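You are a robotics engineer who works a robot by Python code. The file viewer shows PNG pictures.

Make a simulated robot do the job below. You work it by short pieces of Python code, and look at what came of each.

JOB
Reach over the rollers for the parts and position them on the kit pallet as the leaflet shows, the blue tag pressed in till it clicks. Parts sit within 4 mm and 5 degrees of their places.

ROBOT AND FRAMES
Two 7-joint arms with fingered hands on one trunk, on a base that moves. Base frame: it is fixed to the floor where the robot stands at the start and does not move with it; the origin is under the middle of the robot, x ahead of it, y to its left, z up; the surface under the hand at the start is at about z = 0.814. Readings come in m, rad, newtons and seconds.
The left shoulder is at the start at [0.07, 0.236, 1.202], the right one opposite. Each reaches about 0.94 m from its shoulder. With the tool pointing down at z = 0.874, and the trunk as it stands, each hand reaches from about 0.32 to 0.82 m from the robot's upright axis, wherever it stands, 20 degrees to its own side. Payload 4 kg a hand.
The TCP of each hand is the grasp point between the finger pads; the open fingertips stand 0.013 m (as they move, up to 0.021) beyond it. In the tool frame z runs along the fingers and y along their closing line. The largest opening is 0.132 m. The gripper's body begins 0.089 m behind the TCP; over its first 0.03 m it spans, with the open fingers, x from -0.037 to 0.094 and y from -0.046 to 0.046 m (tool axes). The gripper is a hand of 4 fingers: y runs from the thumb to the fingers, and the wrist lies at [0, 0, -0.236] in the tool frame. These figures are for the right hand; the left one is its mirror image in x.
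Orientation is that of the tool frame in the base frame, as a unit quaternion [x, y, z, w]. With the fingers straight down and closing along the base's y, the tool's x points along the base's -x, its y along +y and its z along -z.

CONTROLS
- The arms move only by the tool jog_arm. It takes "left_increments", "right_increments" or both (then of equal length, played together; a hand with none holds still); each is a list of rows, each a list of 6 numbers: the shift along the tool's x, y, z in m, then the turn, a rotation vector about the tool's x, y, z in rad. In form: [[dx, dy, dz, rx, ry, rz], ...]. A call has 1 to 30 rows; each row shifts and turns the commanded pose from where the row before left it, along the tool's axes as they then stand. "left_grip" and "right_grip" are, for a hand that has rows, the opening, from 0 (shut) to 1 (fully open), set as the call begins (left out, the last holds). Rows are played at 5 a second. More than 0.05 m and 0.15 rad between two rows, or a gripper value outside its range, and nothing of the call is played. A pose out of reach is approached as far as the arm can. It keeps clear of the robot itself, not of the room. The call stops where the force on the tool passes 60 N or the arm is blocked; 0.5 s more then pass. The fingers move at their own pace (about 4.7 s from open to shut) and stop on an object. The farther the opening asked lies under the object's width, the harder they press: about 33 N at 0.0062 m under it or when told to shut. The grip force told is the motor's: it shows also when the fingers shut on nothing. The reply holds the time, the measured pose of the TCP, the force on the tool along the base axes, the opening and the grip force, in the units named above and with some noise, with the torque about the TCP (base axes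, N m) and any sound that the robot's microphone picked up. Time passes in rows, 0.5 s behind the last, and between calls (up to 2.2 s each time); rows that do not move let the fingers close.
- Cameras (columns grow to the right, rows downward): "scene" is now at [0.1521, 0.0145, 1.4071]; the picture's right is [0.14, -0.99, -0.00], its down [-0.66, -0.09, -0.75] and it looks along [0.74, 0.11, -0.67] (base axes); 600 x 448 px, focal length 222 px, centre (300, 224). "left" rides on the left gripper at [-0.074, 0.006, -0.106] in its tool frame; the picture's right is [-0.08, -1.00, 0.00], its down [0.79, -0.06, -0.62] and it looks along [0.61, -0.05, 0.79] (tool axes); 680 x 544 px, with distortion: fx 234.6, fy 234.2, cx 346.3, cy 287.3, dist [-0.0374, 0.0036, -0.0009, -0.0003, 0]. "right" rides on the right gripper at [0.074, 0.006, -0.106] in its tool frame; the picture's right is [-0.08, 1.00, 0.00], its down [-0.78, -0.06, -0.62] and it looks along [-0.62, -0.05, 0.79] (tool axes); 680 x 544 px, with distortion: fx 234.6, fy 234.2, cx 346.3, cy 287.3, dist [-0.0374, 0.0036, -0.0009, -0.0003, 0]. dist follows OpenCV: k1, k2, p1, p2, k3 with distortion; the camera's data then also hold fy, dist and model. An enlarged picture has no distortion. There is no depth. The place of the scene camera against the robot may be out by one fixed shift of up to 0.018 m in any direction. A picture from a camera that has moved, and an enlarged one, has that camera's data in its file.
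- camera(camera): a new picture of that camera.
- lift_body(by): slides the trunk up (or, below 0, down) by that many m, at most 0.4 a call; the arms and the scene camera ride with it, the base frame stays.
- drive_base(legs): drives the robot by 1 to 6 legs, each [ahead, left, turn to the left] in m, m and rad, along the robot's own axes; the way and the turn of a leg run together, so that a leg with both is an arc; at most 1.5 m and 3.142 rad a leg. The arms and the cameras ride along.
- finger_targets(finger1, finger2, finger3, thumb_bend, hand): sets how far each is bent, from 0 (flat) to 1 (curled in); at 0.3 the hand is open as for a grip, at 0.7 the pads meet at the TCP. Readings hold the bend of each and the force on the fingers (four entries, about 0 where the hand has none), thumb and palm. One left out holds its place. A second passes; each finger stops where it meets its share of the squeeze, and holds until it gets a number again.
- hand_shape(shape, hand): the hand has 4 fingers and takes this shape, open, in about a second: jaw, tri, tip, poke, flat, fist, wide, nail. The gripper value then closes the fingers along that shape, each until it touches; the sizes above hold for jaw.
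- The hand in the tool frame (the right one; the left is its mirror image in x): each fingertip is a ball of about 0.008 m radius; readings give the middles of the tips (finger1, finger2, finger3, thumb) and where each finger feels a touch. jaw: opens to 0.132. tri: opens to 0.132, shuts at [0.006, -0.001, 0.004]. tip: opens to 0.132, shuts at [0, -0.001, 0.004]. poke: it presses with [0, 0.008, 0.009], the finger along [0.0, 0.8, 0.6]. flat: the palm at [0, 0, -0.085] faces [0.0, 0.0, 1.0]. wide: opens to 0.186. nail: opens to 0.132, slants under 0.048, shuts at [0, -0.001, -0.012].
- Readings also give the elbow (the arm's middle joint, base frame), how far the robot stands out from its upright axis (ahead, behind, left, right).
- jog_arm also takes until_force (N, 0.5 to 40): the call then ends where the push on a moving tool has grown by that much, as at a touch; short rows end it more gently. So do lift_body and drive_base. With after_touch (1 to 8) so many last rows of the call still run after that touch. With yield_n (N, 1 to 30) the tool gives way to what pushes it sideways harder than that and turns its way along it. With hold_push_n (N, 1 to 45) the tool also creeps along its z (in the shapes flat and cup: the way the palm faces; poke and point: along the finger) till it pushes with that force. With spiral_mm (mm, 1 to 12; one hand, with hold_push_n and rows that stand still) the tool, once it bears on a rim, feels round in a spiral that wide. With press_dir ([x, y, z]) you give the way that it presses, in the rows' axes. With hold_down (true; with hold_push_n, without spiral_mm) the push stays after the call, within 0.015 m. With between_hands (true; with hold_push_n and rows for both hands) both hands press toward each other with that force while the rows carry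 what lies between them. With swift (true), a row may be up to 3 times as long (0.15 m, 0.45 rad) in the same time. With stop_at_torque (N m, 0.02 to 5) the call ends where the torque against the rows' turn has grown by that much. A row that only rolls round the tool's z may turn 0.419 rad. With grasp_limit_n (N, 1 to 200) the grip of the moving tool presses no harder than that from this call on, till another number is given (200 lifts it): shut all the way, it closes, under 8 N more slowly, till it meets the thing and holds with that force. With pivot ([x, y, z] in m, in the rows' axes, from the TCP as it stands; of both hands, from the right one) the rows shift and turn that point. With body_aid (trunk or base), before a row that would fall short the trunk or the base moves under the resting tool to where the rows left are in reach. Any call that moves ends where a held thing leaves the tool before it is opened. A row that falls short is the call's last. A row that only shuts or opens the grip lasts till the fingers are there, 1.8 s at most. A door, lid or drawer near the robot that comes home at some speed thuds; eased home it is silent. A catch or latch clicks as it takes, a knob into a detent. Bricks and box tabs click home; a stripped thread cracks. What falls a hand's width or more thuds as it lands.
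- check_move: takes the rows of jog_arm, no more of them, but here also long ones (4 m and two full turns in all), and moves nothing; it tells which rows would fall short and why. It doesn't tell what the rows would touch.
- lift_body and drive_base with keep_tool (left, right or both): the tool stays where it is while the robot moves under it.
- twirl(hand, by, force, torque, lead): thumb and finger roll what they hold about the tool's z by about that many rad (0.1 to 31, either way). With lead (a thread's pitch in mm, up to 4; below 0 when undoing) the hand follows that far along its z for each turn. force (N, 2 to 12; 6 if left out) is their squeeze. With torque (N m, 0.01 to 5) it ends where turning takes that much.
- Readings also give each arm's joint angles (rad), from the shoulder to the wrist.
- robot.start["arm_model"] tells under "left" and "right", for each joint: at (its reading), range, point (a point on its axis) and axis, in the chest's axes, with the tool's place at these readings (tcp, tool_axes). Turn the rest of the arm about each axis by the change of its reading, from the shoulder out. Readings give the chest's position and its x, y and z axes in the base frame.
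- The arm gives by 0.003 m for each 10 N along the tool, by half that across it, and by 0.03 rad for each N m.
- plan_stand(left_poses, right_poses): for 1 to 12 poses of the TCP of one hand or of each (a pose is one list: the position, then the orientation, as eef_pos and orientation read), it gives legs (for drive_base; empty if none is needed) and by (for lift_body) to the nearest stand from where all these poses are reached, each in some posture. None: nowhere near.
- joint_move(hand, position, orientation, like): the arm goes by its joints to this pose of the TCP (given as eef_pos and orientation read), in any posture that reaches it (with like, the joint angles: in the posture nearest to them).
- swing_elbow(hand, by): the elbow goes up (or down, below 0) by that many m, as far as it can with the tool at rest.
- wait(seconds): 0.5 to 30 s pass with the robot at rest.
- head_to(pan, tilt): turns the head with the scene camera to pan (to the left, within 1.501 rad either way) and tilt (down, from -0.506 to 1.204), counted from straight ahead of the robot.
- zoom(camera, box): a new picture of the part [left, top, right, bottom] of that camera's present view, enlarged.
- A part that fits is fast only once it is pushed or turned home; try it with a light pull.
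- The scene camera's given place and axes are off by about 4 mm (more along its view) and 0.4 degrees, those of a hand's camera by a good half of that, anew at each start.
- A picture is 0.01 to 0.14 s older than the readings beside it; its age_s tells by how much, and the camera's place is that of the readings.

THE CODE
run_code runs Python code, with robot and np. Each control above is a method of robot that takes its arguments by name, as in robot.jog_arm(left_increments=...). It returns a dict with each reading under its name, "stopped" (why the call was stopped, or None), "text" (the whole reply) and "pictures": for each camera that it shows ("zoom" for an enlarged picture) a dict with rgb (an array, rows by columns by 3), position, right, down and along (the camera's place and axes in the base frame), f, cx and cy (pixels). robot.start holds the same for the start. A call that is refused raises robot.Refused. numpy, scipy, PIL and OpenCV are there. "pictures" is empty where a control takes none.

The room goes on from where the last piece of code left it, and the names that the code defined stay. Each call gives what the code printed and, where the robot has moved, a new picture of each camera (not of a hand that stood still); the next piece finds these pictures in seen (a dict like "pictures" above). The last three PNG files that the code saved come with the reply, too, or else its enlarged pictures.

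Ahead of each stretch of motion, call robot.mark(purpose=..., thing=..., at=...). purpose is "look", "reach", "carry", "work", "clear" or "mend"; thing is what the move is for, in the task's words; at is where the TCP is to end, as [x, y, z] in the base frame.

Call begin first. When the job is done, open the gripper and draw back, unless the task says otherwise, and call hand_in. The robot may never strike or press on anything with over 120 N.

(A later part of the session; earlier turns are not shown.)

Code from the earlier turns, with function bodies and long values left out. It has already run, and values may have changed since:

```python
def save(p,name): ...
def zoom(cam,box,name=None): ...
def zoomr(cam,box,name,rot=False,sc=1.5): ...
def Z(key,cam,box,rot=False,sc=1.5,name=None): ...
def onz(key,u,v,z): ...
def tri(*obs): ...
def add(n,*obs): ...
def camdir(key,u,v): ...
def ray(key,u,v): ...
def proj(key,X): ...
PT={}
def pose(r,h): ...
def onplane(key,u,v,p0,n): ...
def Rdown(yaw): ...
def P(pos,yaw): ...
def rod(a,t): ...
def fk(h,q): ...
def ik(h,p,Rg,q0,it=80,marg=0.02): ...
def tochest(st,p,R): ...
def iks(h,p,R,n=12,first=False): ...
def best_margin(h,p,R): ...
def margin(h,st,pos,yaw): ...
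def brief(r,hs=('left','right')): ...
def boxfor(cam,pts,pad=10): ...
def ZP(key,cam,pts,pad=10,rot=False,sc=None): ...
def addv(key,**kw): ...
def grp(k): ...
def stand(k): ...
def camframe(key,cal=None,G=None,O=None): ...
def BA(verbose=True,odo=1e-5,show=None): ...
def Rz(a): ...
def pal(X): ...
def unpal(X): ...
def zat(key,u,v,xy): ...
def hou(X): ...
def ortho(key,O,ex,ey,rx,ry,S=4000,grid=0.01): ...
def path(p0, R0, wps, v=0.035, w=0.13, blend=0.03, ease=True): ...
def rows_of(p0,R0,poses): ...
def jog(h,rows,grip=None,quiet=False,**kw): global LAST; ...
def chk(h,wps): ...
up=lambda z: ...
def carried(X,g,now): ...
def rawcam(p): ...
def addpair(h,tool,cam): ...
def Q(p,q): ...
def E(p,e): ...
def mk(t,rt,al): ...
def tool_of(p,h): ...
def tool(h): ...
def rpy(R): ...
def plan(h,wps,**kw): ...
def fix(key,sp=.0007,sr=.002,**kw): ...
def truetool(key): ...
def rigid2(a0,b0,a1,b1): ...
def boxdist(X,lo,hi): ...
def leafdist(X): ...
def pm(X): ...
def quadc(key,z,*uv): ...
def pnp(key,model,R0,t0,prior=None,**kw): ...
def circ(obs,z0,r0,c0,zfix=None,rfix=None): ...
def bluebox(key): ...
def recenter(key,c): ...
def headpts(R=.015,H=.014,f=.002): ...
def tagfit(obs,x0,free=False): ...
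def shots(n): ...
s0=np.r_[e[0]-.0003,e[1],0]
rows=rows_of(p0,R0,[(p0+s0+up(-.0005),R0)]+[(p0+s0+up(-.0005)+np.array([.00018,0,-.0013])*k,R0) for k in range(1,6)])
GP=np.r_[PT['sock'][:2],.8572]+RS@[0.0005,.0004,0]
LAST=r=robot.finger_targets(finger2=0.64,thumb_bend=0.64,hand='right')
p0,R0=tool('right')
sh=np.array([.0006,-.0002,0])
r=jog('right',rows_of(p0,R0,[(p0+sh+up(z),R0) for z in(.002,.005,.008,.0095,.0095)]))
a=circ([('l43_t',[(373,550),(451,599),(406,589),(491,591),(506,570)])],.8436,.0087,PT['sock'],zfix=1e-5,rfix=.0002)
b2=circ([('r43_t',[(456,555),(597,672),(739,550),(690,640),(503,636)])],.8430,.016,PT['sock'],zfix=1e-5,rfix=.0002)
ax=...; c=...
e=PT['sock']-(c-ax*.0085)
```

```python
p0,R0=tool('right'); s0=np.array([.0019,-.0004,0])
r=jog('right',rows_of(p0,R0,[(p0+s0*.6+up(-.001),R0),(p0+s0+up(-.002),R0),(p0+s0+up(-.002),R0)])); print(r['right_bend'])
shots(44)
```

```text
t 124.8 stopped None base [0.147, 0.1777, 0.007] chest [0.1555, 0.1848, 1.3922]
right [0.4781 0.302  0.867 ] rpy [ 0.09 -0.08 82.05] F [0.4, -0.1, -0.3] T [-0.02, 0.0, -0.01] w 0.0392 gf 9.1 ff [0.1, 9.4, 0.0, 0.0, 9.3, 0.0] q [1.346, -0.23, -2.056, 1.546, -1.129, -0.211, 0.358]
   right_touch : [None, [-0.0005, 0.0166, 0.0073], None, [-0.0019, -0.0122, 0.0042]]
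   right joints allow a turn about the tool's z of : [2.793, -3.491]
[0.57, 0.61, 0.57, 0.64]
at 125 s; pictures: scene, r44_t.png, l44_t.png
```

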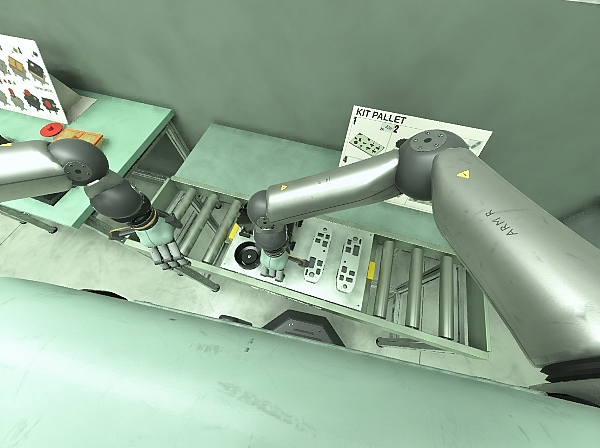

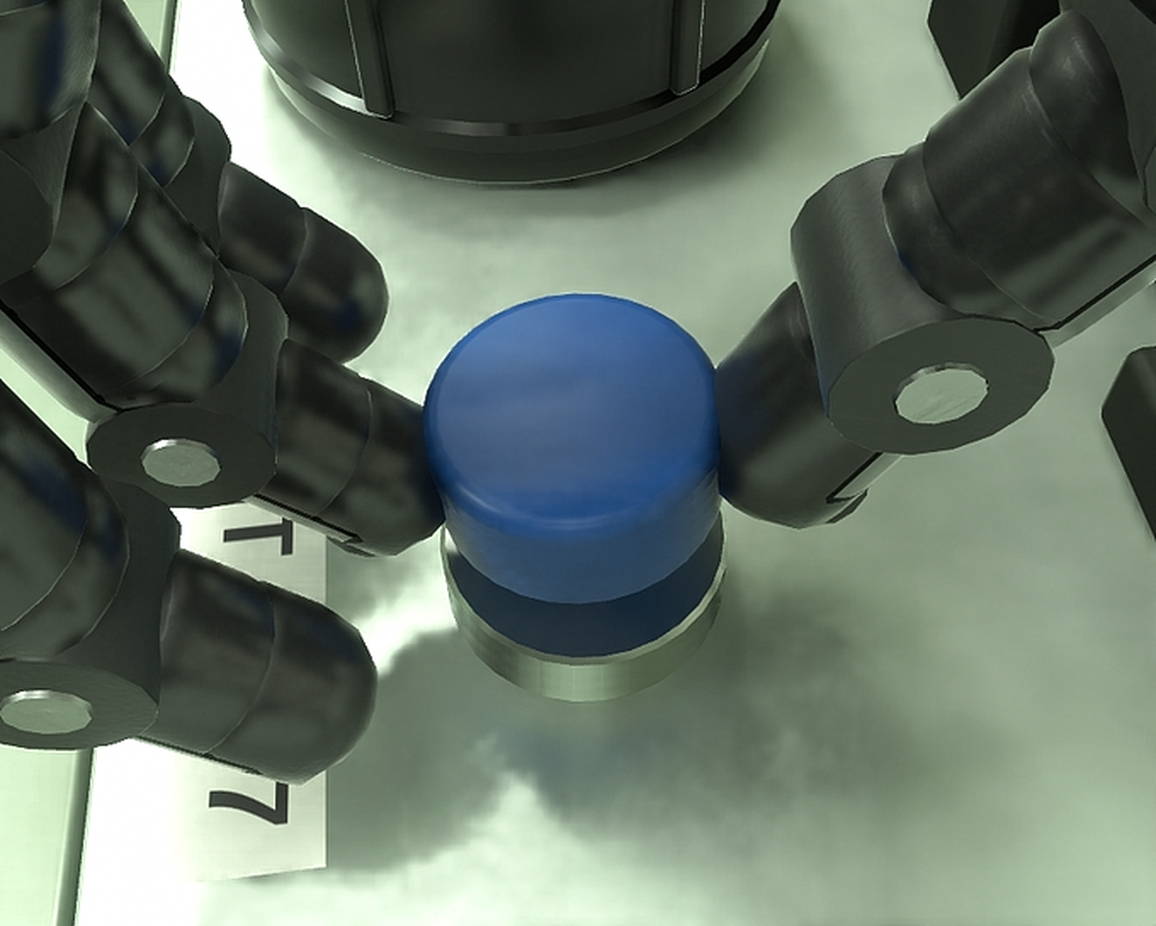

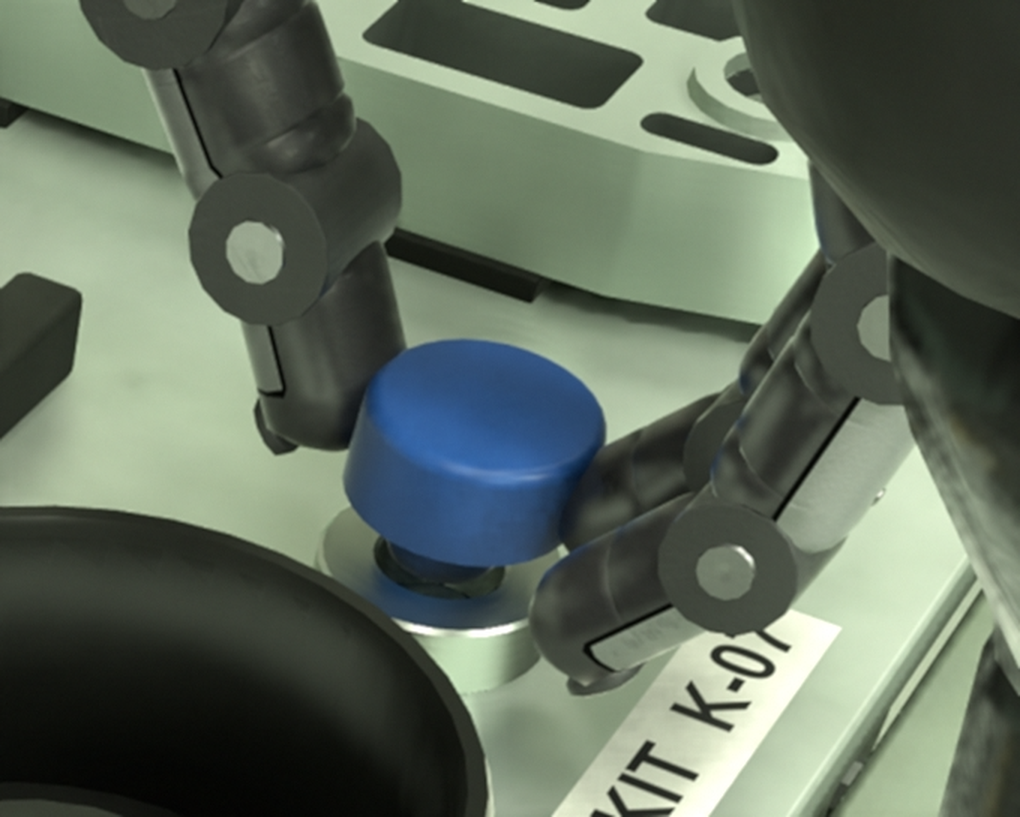

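```python
p0,R0=tool('right'); s0=np.array([.0004,0,0]); D=.0145
robot.mark(purpose='work',thing='blue tag',at=[float(x) for x in GP])
r=jog('right',rows_of(p0,R0,[(p0+s0+up(-D*k/10),R0) for k in range(1,11)])+[[0]*6]*2); print(r['right_bend'])
shots(45)
```

```text
t 127.5 stopped None base [0.1469, 0.1777, 0.009] chest [0.1531, 0.1835, 1.3907]
right [0.4771 0.3039 0.8531] rpy [ 0.32  0.02 82.13] F [-4.9, -0.1, 6.3] T [0.0, 0.08, 0.02] w 0.0426 gf 5.8 ff [0.0, 7.8, 0.1, 0.0, 3.1, 0.0] q [1.306, -0.227, -2.056, 1.511, -1.127, -0.23, 0.321]
   left_mean force : [0.17, 0.07, -0.39]
   right_mean force : [-2.97, -0.65, 7.17]
   right_touch : [None, [-0.0009, 0.0151, 0.0062], None, [-0.0014, -0.0149, 0.0057]]
   right joints allow a turn about the tool's z of : [2.793, -3.491]
   heard : snap
[0.57, 0.63, 0.57, 0.63]
at 128 s; pictures: scene, right, r45_t.png, l45_t.png
```

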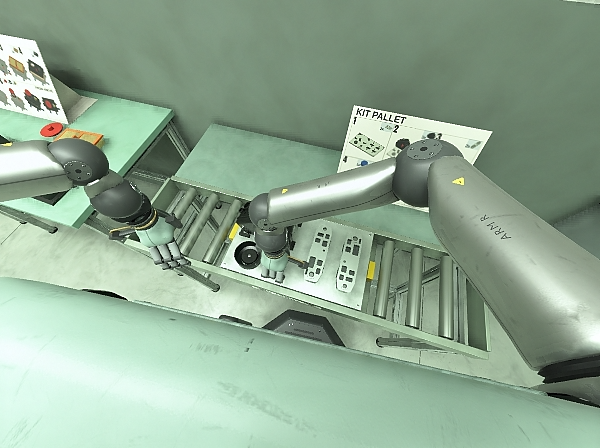

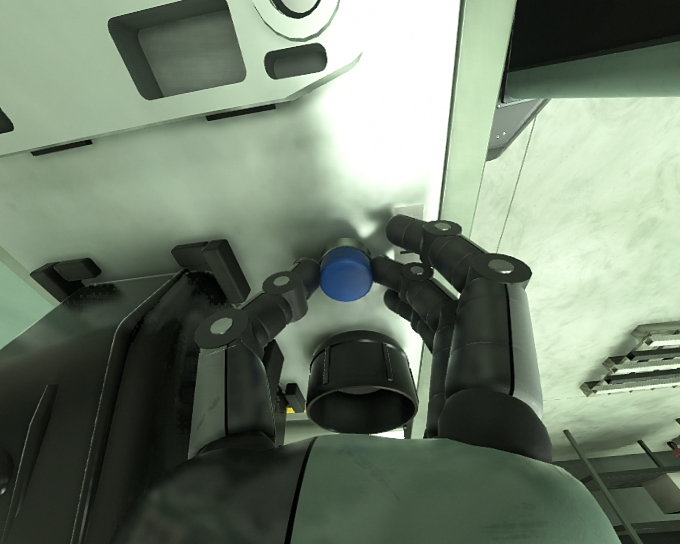

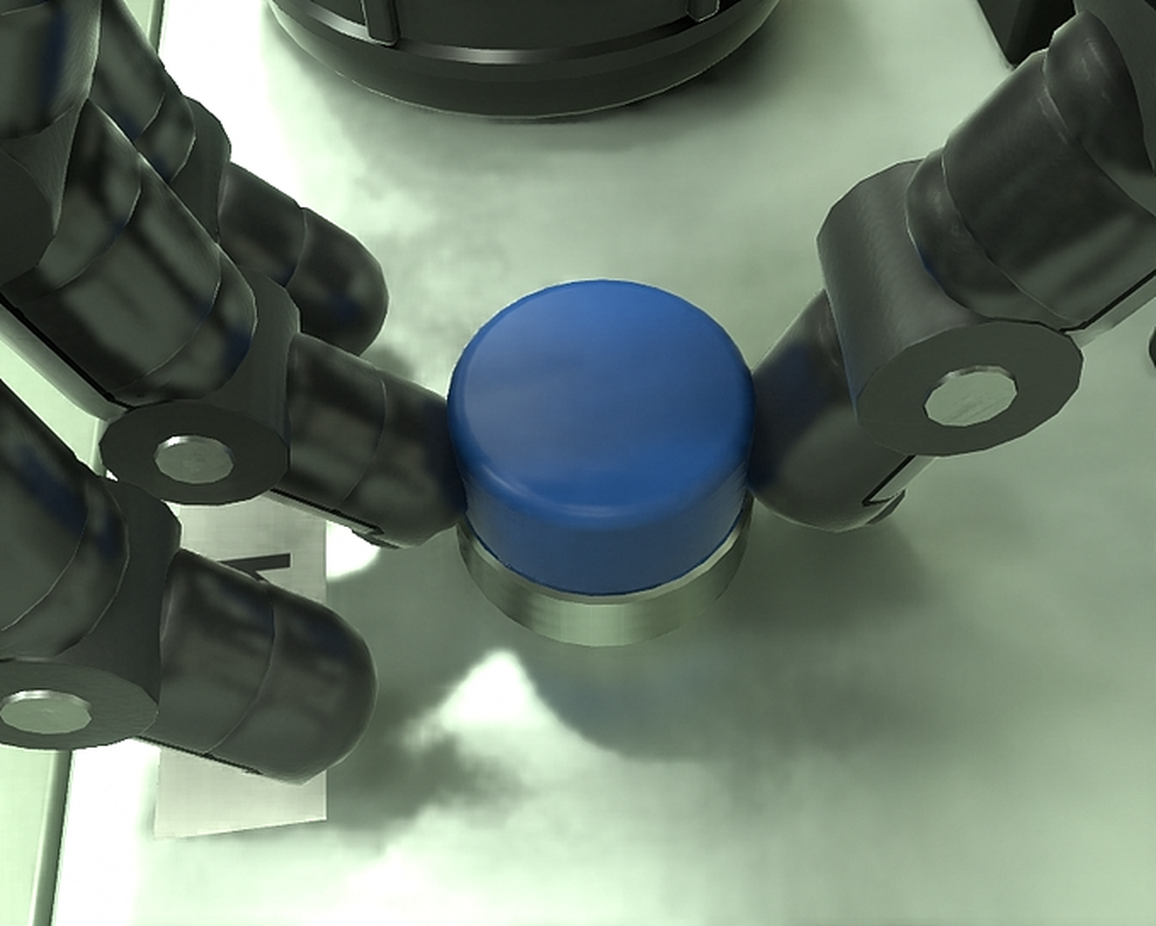

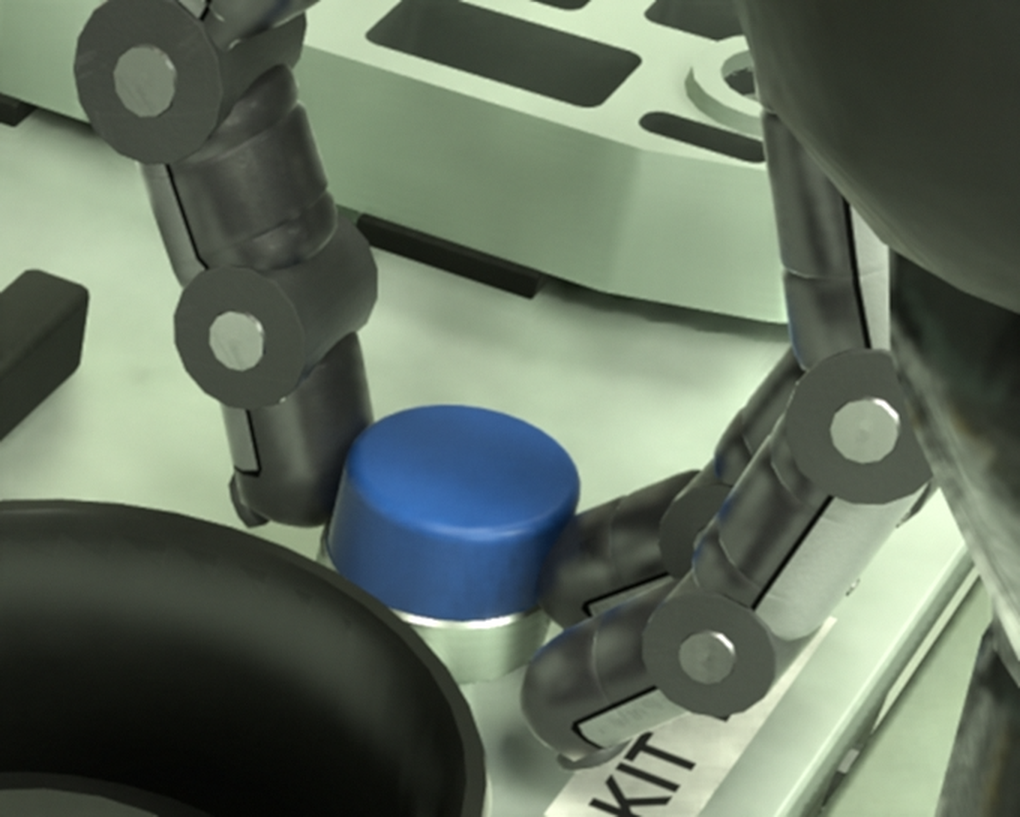

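```python
r=jog('right',[[0,.0002,-.0009,0,0,0]]*2+[[0]*6]*3)
for k in range(5):
    fz=r['right_mean force'][2]
    if 'heard' in r or fz<-1.4: break
    step=float(np.clip((fz+1.8)*.00025,.0002,.0007))
    r=jog('right',[[0,0,-step,0,0,0]]+[[0]*6]*4,quiet=True)
    print(step,r['right_mean force'],r['right_ft_force'],r['right_finger forces'],r.get('heard'))
shots(46)
```

```text
t 128.6 stopped None base [0.147, 0.1778, 0.009] chest [0.1536, 0.1837, 1.3906]
right [0.4773 0.3036 0.8536] rpy [ 0.32  0.02 82.13] F [-4.8, 1.1, 2.2] T [0.01, 0.05, 0.0] w 0.0418 gf 5.4 ff [0.0, 7.6, 0.1, 0.0, 3.0, 0.0] q [1.307, -0.225, -2.056, 1.515, -1.129, -0.232, 0.323]
   left_mean force : [0.08, 0.07, 0.25]
   right_mean force : [-4.29, 0.7, 2.97]
   right_touch : [None, [-0.0008, 0.0145, 0.0064], None, [-0.0009, -0.0148, 0.0054]]
   right joints allow a turn about the tool's z of : [2.793, -3.491]
0.0007 [-4.31, 1.33, 0.52] [-4.9, 1.6, 0.8] [0.0, 7.1, 0.1, 0.1, 2.6, 0.0] None
0.0005800000000000001 [-4.11, 1.24, 1.13] [-4.4, 0.5, 0.4] [0.0, 7.2, 0.0, 0.0, 2.6, 0.0] None
0.0007 [-4.36, 1.32, -0.01] [-4.4, 0.9, 1.0] [0.0, 7.1, 0.0, 0.1, 2.4, 0.1] None
0.00044750000000000004 [-3.1, 1.22, -1.64] [-3.6, 1.7, -1.5] [0.0, 6.1, 0.1, 0.0, 2.8, 0.1] None
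at 133 s; pictures: scene, r46_t.png, l46_t.png
```

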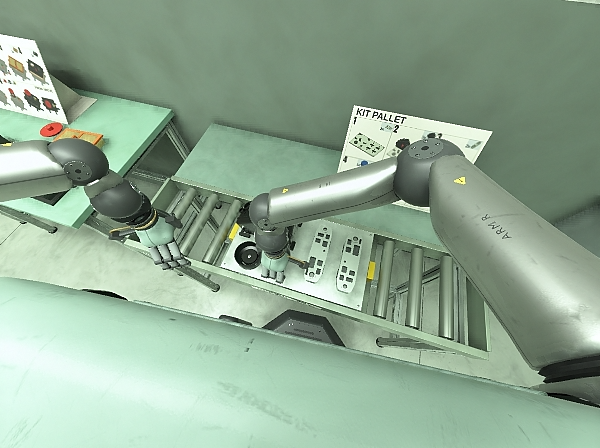

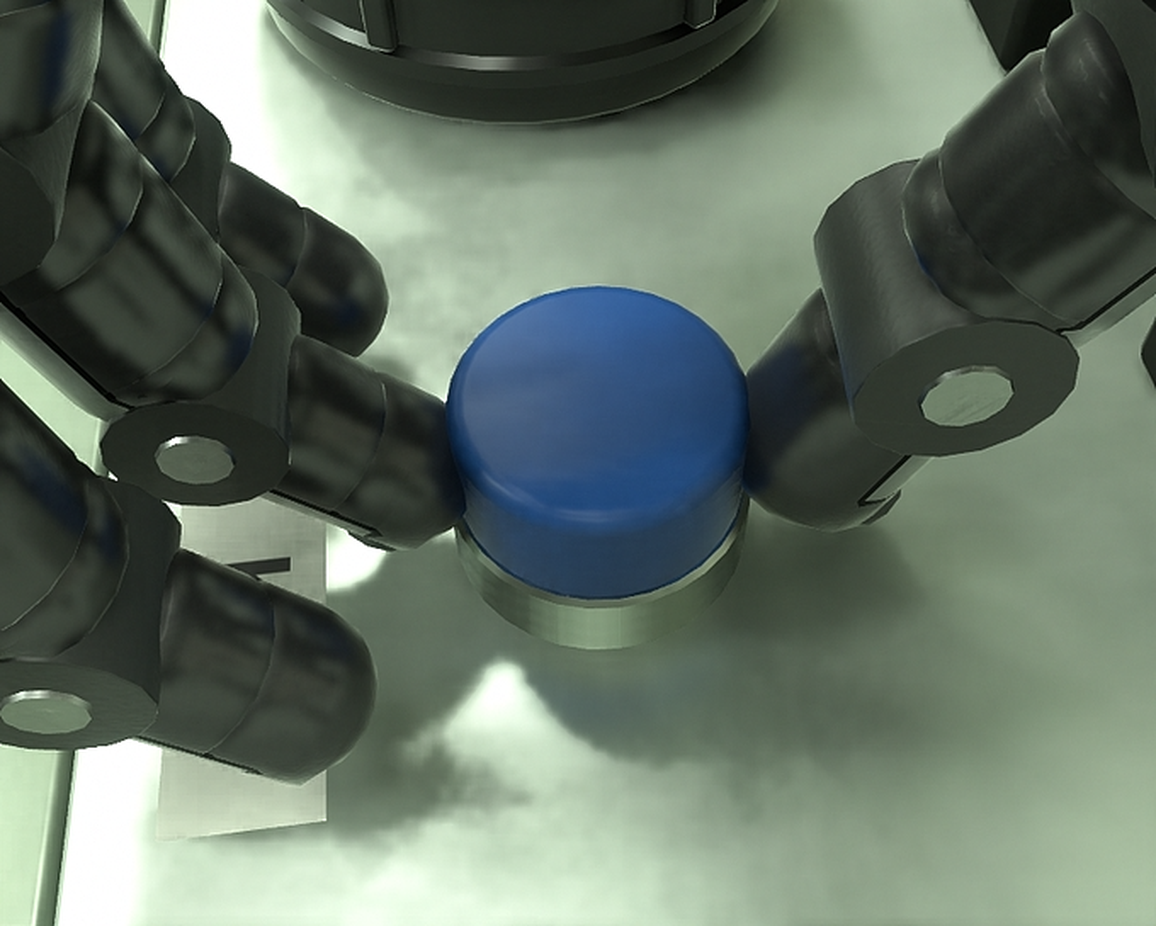

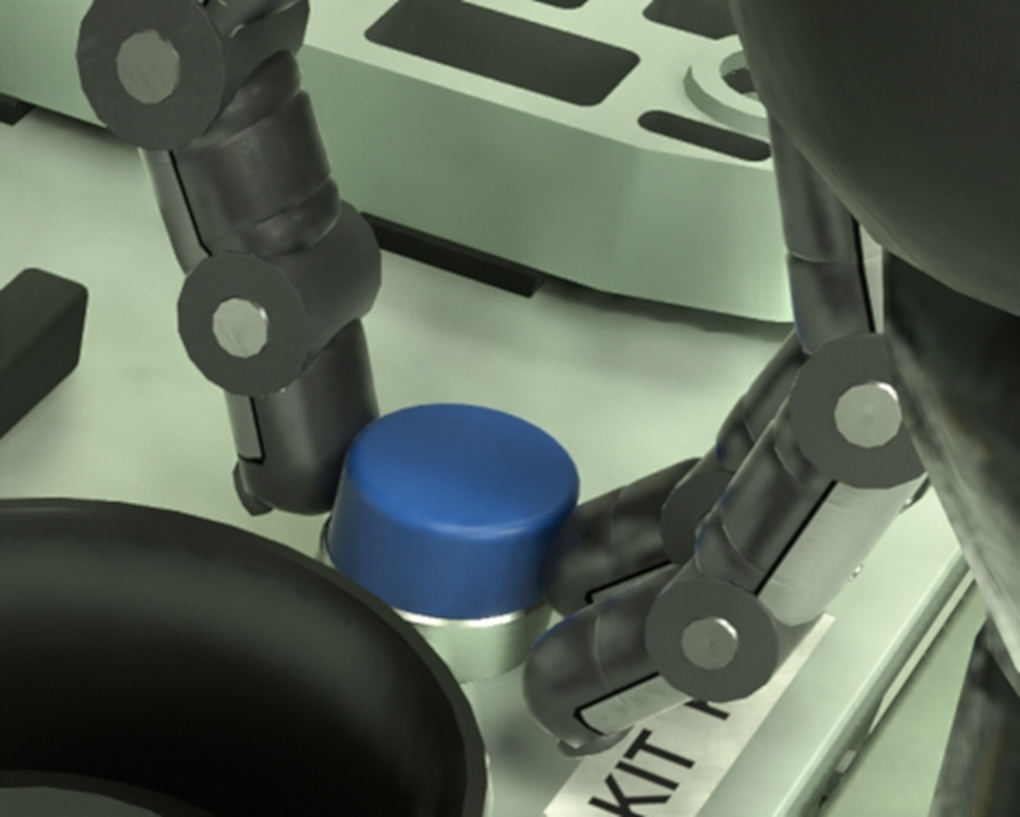

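```python
import inspect
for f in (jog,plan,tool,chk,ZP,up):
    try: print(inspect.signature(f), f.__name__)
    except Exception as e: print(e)
p,R=tool('right'); print(p,R)
print(LAST['text'][:2500])
```

```text
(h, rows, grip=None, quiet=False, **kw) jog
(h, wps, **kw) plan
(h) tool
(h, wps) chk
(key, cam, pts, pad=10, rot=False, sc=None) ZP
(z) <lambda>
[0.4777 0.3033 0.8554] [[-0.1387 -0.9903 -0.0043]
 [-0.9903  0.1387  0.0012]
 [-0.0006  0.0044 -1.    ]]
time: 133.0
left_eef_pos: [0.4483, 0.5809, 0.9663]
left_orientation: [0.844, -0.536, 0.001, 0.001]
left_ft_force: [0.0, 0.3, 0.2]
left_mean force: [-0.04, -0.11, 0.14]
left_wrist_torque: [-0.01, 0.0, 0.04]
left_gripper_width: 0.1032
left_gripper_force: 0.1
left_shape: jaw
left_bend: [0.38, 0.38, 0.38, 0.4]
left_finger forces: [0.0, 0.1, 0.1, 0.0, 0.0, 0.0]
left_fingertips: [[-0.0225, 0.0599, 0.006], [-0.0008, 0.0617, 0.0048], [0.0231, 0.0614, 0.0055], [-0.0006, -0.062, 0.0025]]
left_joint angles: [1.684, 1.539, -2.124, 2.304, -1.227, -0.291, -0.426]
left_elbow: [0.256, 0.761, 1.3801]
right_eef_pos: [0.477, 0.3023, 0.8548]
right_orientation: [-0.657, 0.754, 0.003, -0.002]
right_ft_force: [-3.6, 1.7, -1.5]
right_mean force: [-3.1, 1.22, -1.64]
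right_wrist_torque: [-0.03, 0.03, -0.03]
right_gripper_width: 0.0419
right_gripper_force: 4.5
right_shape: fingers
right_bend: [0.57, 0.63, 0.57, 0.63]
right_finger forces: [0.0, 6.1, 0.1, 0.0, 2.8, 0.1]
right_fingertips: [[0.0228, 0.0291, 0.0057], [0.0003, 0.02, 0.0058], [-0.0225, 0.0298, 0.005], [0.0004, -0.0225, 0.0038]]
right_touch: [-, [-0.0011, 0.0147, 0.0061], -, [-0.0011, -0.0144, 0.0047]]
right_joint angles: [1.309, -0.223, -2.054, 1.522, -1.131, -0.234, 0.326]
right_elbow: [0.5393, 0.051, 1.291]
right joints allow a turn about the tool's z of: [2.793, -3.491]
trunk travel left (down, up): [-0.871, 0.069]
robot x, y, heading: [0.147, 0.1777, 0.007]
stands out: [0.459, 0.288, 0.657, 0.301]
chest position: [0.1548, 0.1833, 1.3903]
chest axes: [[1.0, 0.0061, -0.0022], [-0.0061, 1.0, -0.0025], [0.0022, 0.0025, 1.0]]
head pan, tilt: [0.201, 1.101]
at 133 s; pictures: none, as the robot has not moved
```

```python
robot.mark(purpose='clear', thing='blue tag', at=[0.46,0.06,1.0])
r=jog('right',[[0,0,0.0006,0,0,0]]+[[0,0,0,0,0,0]]*3,grip=0.34)
r=LAST
print(r['text'][:1800])
p,R=tool('right')
wps=[(p+up(0.06),R),(np.array([0.455,0.25,0.97]),Rdown(78)),(np.array([0.46,0.06,1.0]),Rdown(55))]
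print(chk('right',wps))
```

```text
t 135.0 stopped None base [0.147, 0.1777, 0.007] chest [0.1551, 0.1833, 1.3917]
right [0.478  0.3019 0.8551] rpy [ 0.17 -0.15 82.21] F [-0.3, -0.2, -0.3] T [-0.02, -0.01, -0.01] w 0.0456 gf 0.0 ff [0.0, 0.0, 0.0, 0.0, 0.1, 0.0] q [1.309, -0.225, -2.054, 1.52, -1.133, -0.236, 0.328]
   left_mean force : [-0.18, -0.23, -0.12]
   right_mean force : [0.06, -0.16, -0.54]
   right joints allow a turn about the tool's z of : [2.793, -3.491]
time: 135.0
left_eef_pos: [0.4484, 0.5808, 0.9663]
left_orientation: [0.844, -0.536, 0.001, 0.001]
left_ft_force: [0.1, 0.1, 0.1]
left_mean force: [-0.18, -0.23, -0.12]
left_wrist_torque: [0.0, 0.02, 0.02]
left_gripper_width: 0.1032
left_gripper_force: 0.0
left_shape: jaw
left_bend: [0.38, 0.38, 0.38, 0.4]
left_finger forces: [0.0, 0.0, 0.0, 0.0, 0.0, 0.0]
left_fingertips: [[-0.0225, 0.0599, 0.006], [-0.0008, 0.0617, 0.0048], [0.0231, 0.0614, 0.0055], [-0.0006, -0.062, 0.0025]]
left_joint angles: [1.684, 1.541, -2.124, 2.304, -1.227, -0.291, -0.426]
left_elbow: [0.256, 0.761, 1.3801]
right_eef_pos: [0.478, 0.3019, 0.8551]
right_orientation: [-0.657, 0.753, 0.002, 0.0]
right_ft_force: [-0.3, -0.2, -0.3]
right_mean force: [0.06, -0.16, -0.54]
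right_wrist_torque: [-0.02, -0.01, -0.01]
right_gripper_width: 0.0456
right_gripper_force: 0.0
right_shape: jaw
right_bend: [0.56, 0.56, 0.56, 0.56]
right_finger forces: [0.0, 0.0, 0.0, 0.0, 0.1, 0.0]
right_fingertips: [[0.0226, 0.0311, 0.0064], [0.0009, 0.0316, 0.005], [-0.0225, 0.0306, 0.0052], [0.0002, -0.0328, 0.0038]]
right_joint angles: [1.309, -0.225, -2.054, 1.52, -1.133, -0.236, 0.328]
right_elbow: [0.5406, 0.0516, 1.2897]
right joints allow a turn about the tool's z of: [2.793, -3.491]
trunk travel left (down, up): [-0.871, 0.069]
robot x, y, heading: [0.147, 0.1777, 0.007]
stands out: [0.459, 0.288, 0.657, 0.301]
chest position: [0.1551, 0.1833, 1.3917]
chest axes: [[1.0, 0.0061, -0.0025], [-0.0061, 1.0, -0.0023], [0.0025, 0.0023, 1.0]]
head pan, tilt: [0.201, 1.101]
every row is in reach
right fingertips at the last pose, as now bent (base frame): [[0.422, 0.059, 0.994], [0.435, 0.078, 0.995], [0.448, 0.097, 0.995], [0.487, 0.041, 0.997]]
None
at 135 s; pictures: scene, right
```

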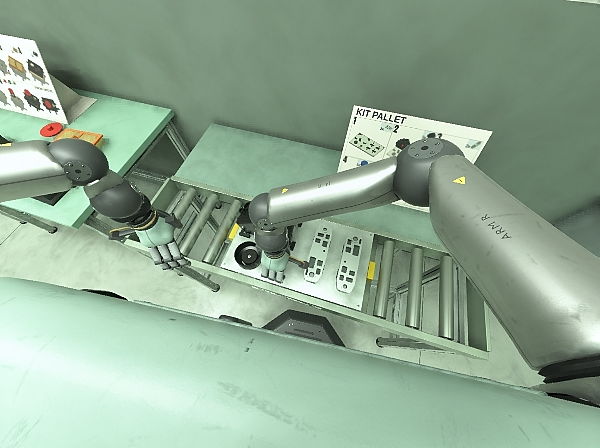

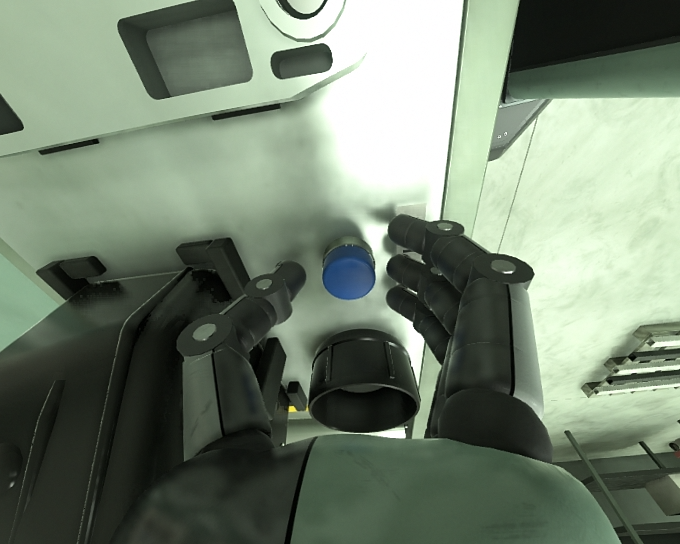

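```python
p,R=tool('right')
rows=plan('right',[(p+np.array([-0.003,0,0.05]),R),(np.array([0.455,0.25,0.97]),Rdown(78))])
jog('right',rows)
print(LAST.get('heard'))
rows=plan('right',[(np.array([0.46,0.0,1.0]),Rdown(50))])
jog('right',rows,grip=0.8)
print(LAST.get('heard'))
```

```text
t 136.7 stopped None base [0.147, 0.1777, 0.007] chest [0.1551, 0.1831, 1.3919]
right [0.4532 0.2492 0.9686] rpy [ 0.34 -0.13 78.23] F [-0.3, 0.4, 0.0] T [-0.01, -0.01, -0.03] w 0.0457 gf 0.0 ff [0.0, 0.1, 0.1, 0.0, 0.0, 0.0] q [1.593, -0.096, -1.958, 1.977, -1.199, -0.131, 0.684]
   right joints allow a turn about the tool's z of : [2.269, -3.84]
None
t 139.0 stopped None base [0.147, 0.1777, 0.009] chest [0.1535, 0.1822, 1.3906]
right [ 0.456  -0.0023  0.9977] rpy [-0.15 -0.06 50.31] F [-0.1, 0.1, -0.1] T [-0.02, -0.03, -0.04] w 0.1055 gf 0.1 ff [0.0, 0.0, 0.0, 0.0, 0.0, 0.0] q [1.73, 0.71, -2.124, 2.484, -1.189, -0.278, 0.817]
   right joints allow a turn about the tool's z of : [2.094, -3.84]
None
at 139 s; pictures: scene, right
```

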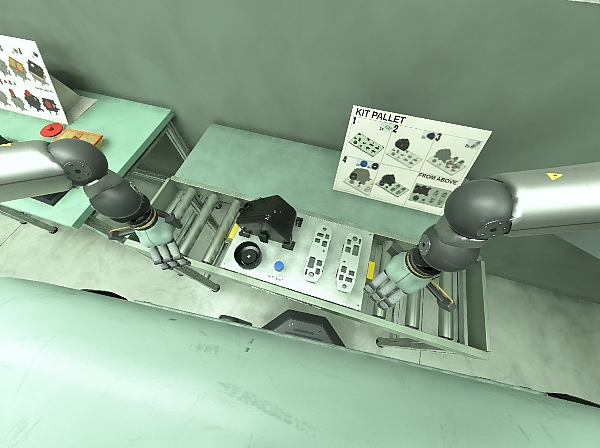

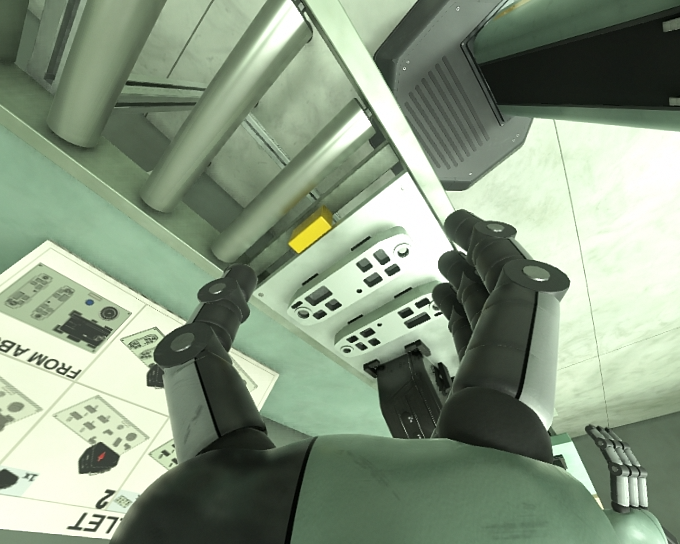

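```python
from PIL import Image
a=robot.zoom(camera='scene',box=[215,185,385,312])['pictures']['zoom']
Image.fromarray(a['rgb']).resize((1200,896),Image.LANCZOS).save('final_pallet.png')
b=robot.zoom(camera='right',box=[0,250,140,362])['pictures']['zoom']
Image.fromarray(b['rgb']).rotate(-155,expand=True,resample=Image.BICUBIC).save('final_leaflet.png')
c=robot.camera(camera='left')['pictures']['left']
Image.fromarray(c['rgb']).save('final_left.png')
```

```text
at 139 s; pictures: final_pallet.png, final_leaflet.png, final_left.png
```

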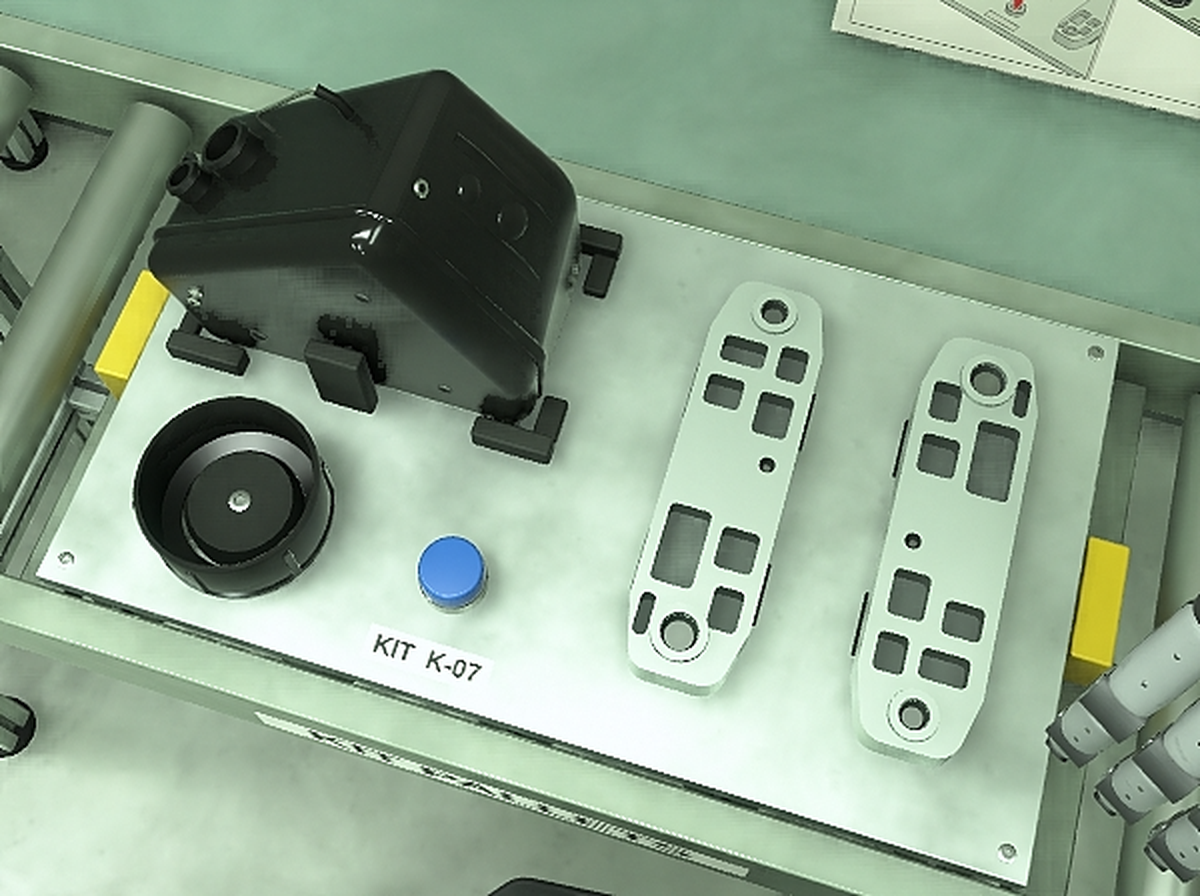

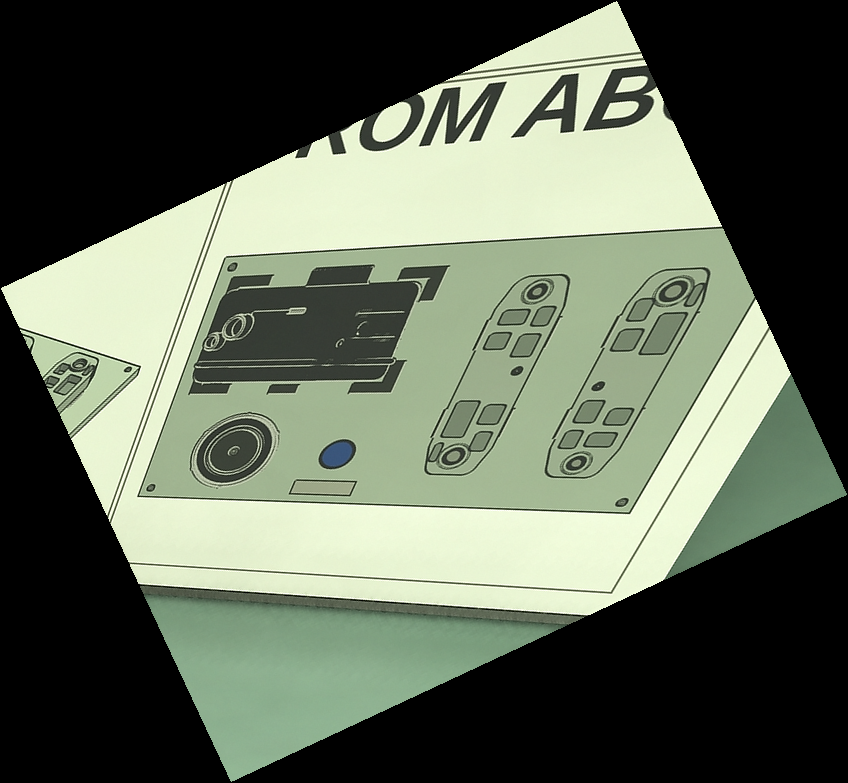

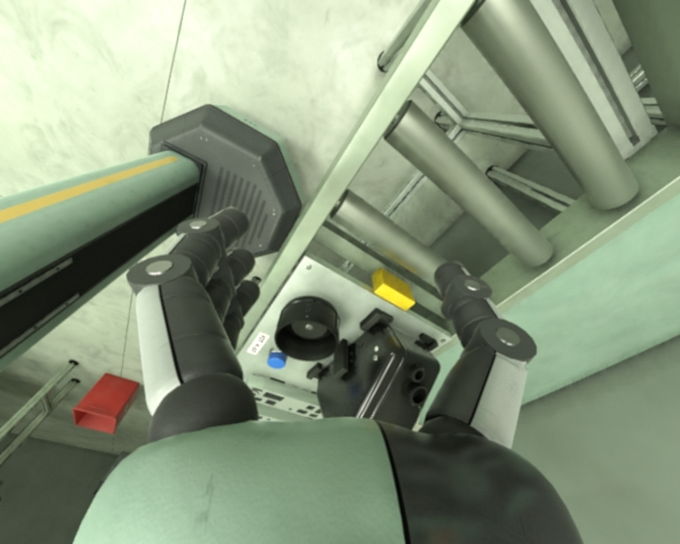

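```python
b=robot.zoom(camera='left',box=[240,290,353,380])['pictures']['zoom']
im=Image.fromarray(b['rgb']); print(im.size)
im.resize((im.size[0]*2,im.size[1]*2),Image.LANCZOS).rotate(180).save('final_tag.png')
```

```text
(680, 545)
at 139 s; pictures: final_tag.png
```

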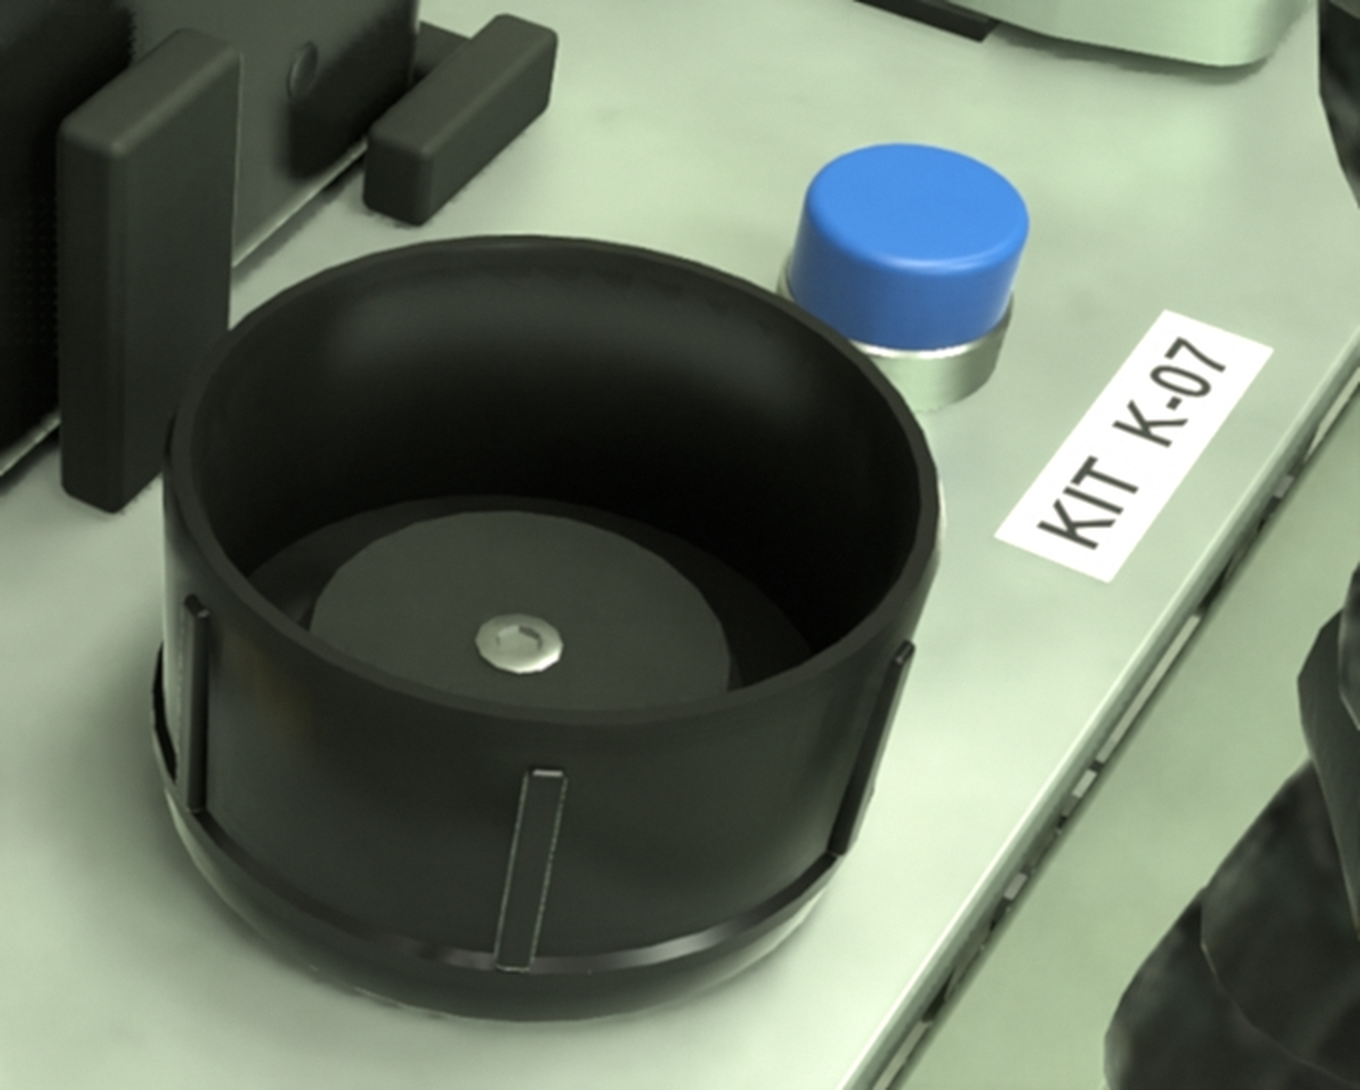

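Request:
hand_in()

```text
Handed in.
```

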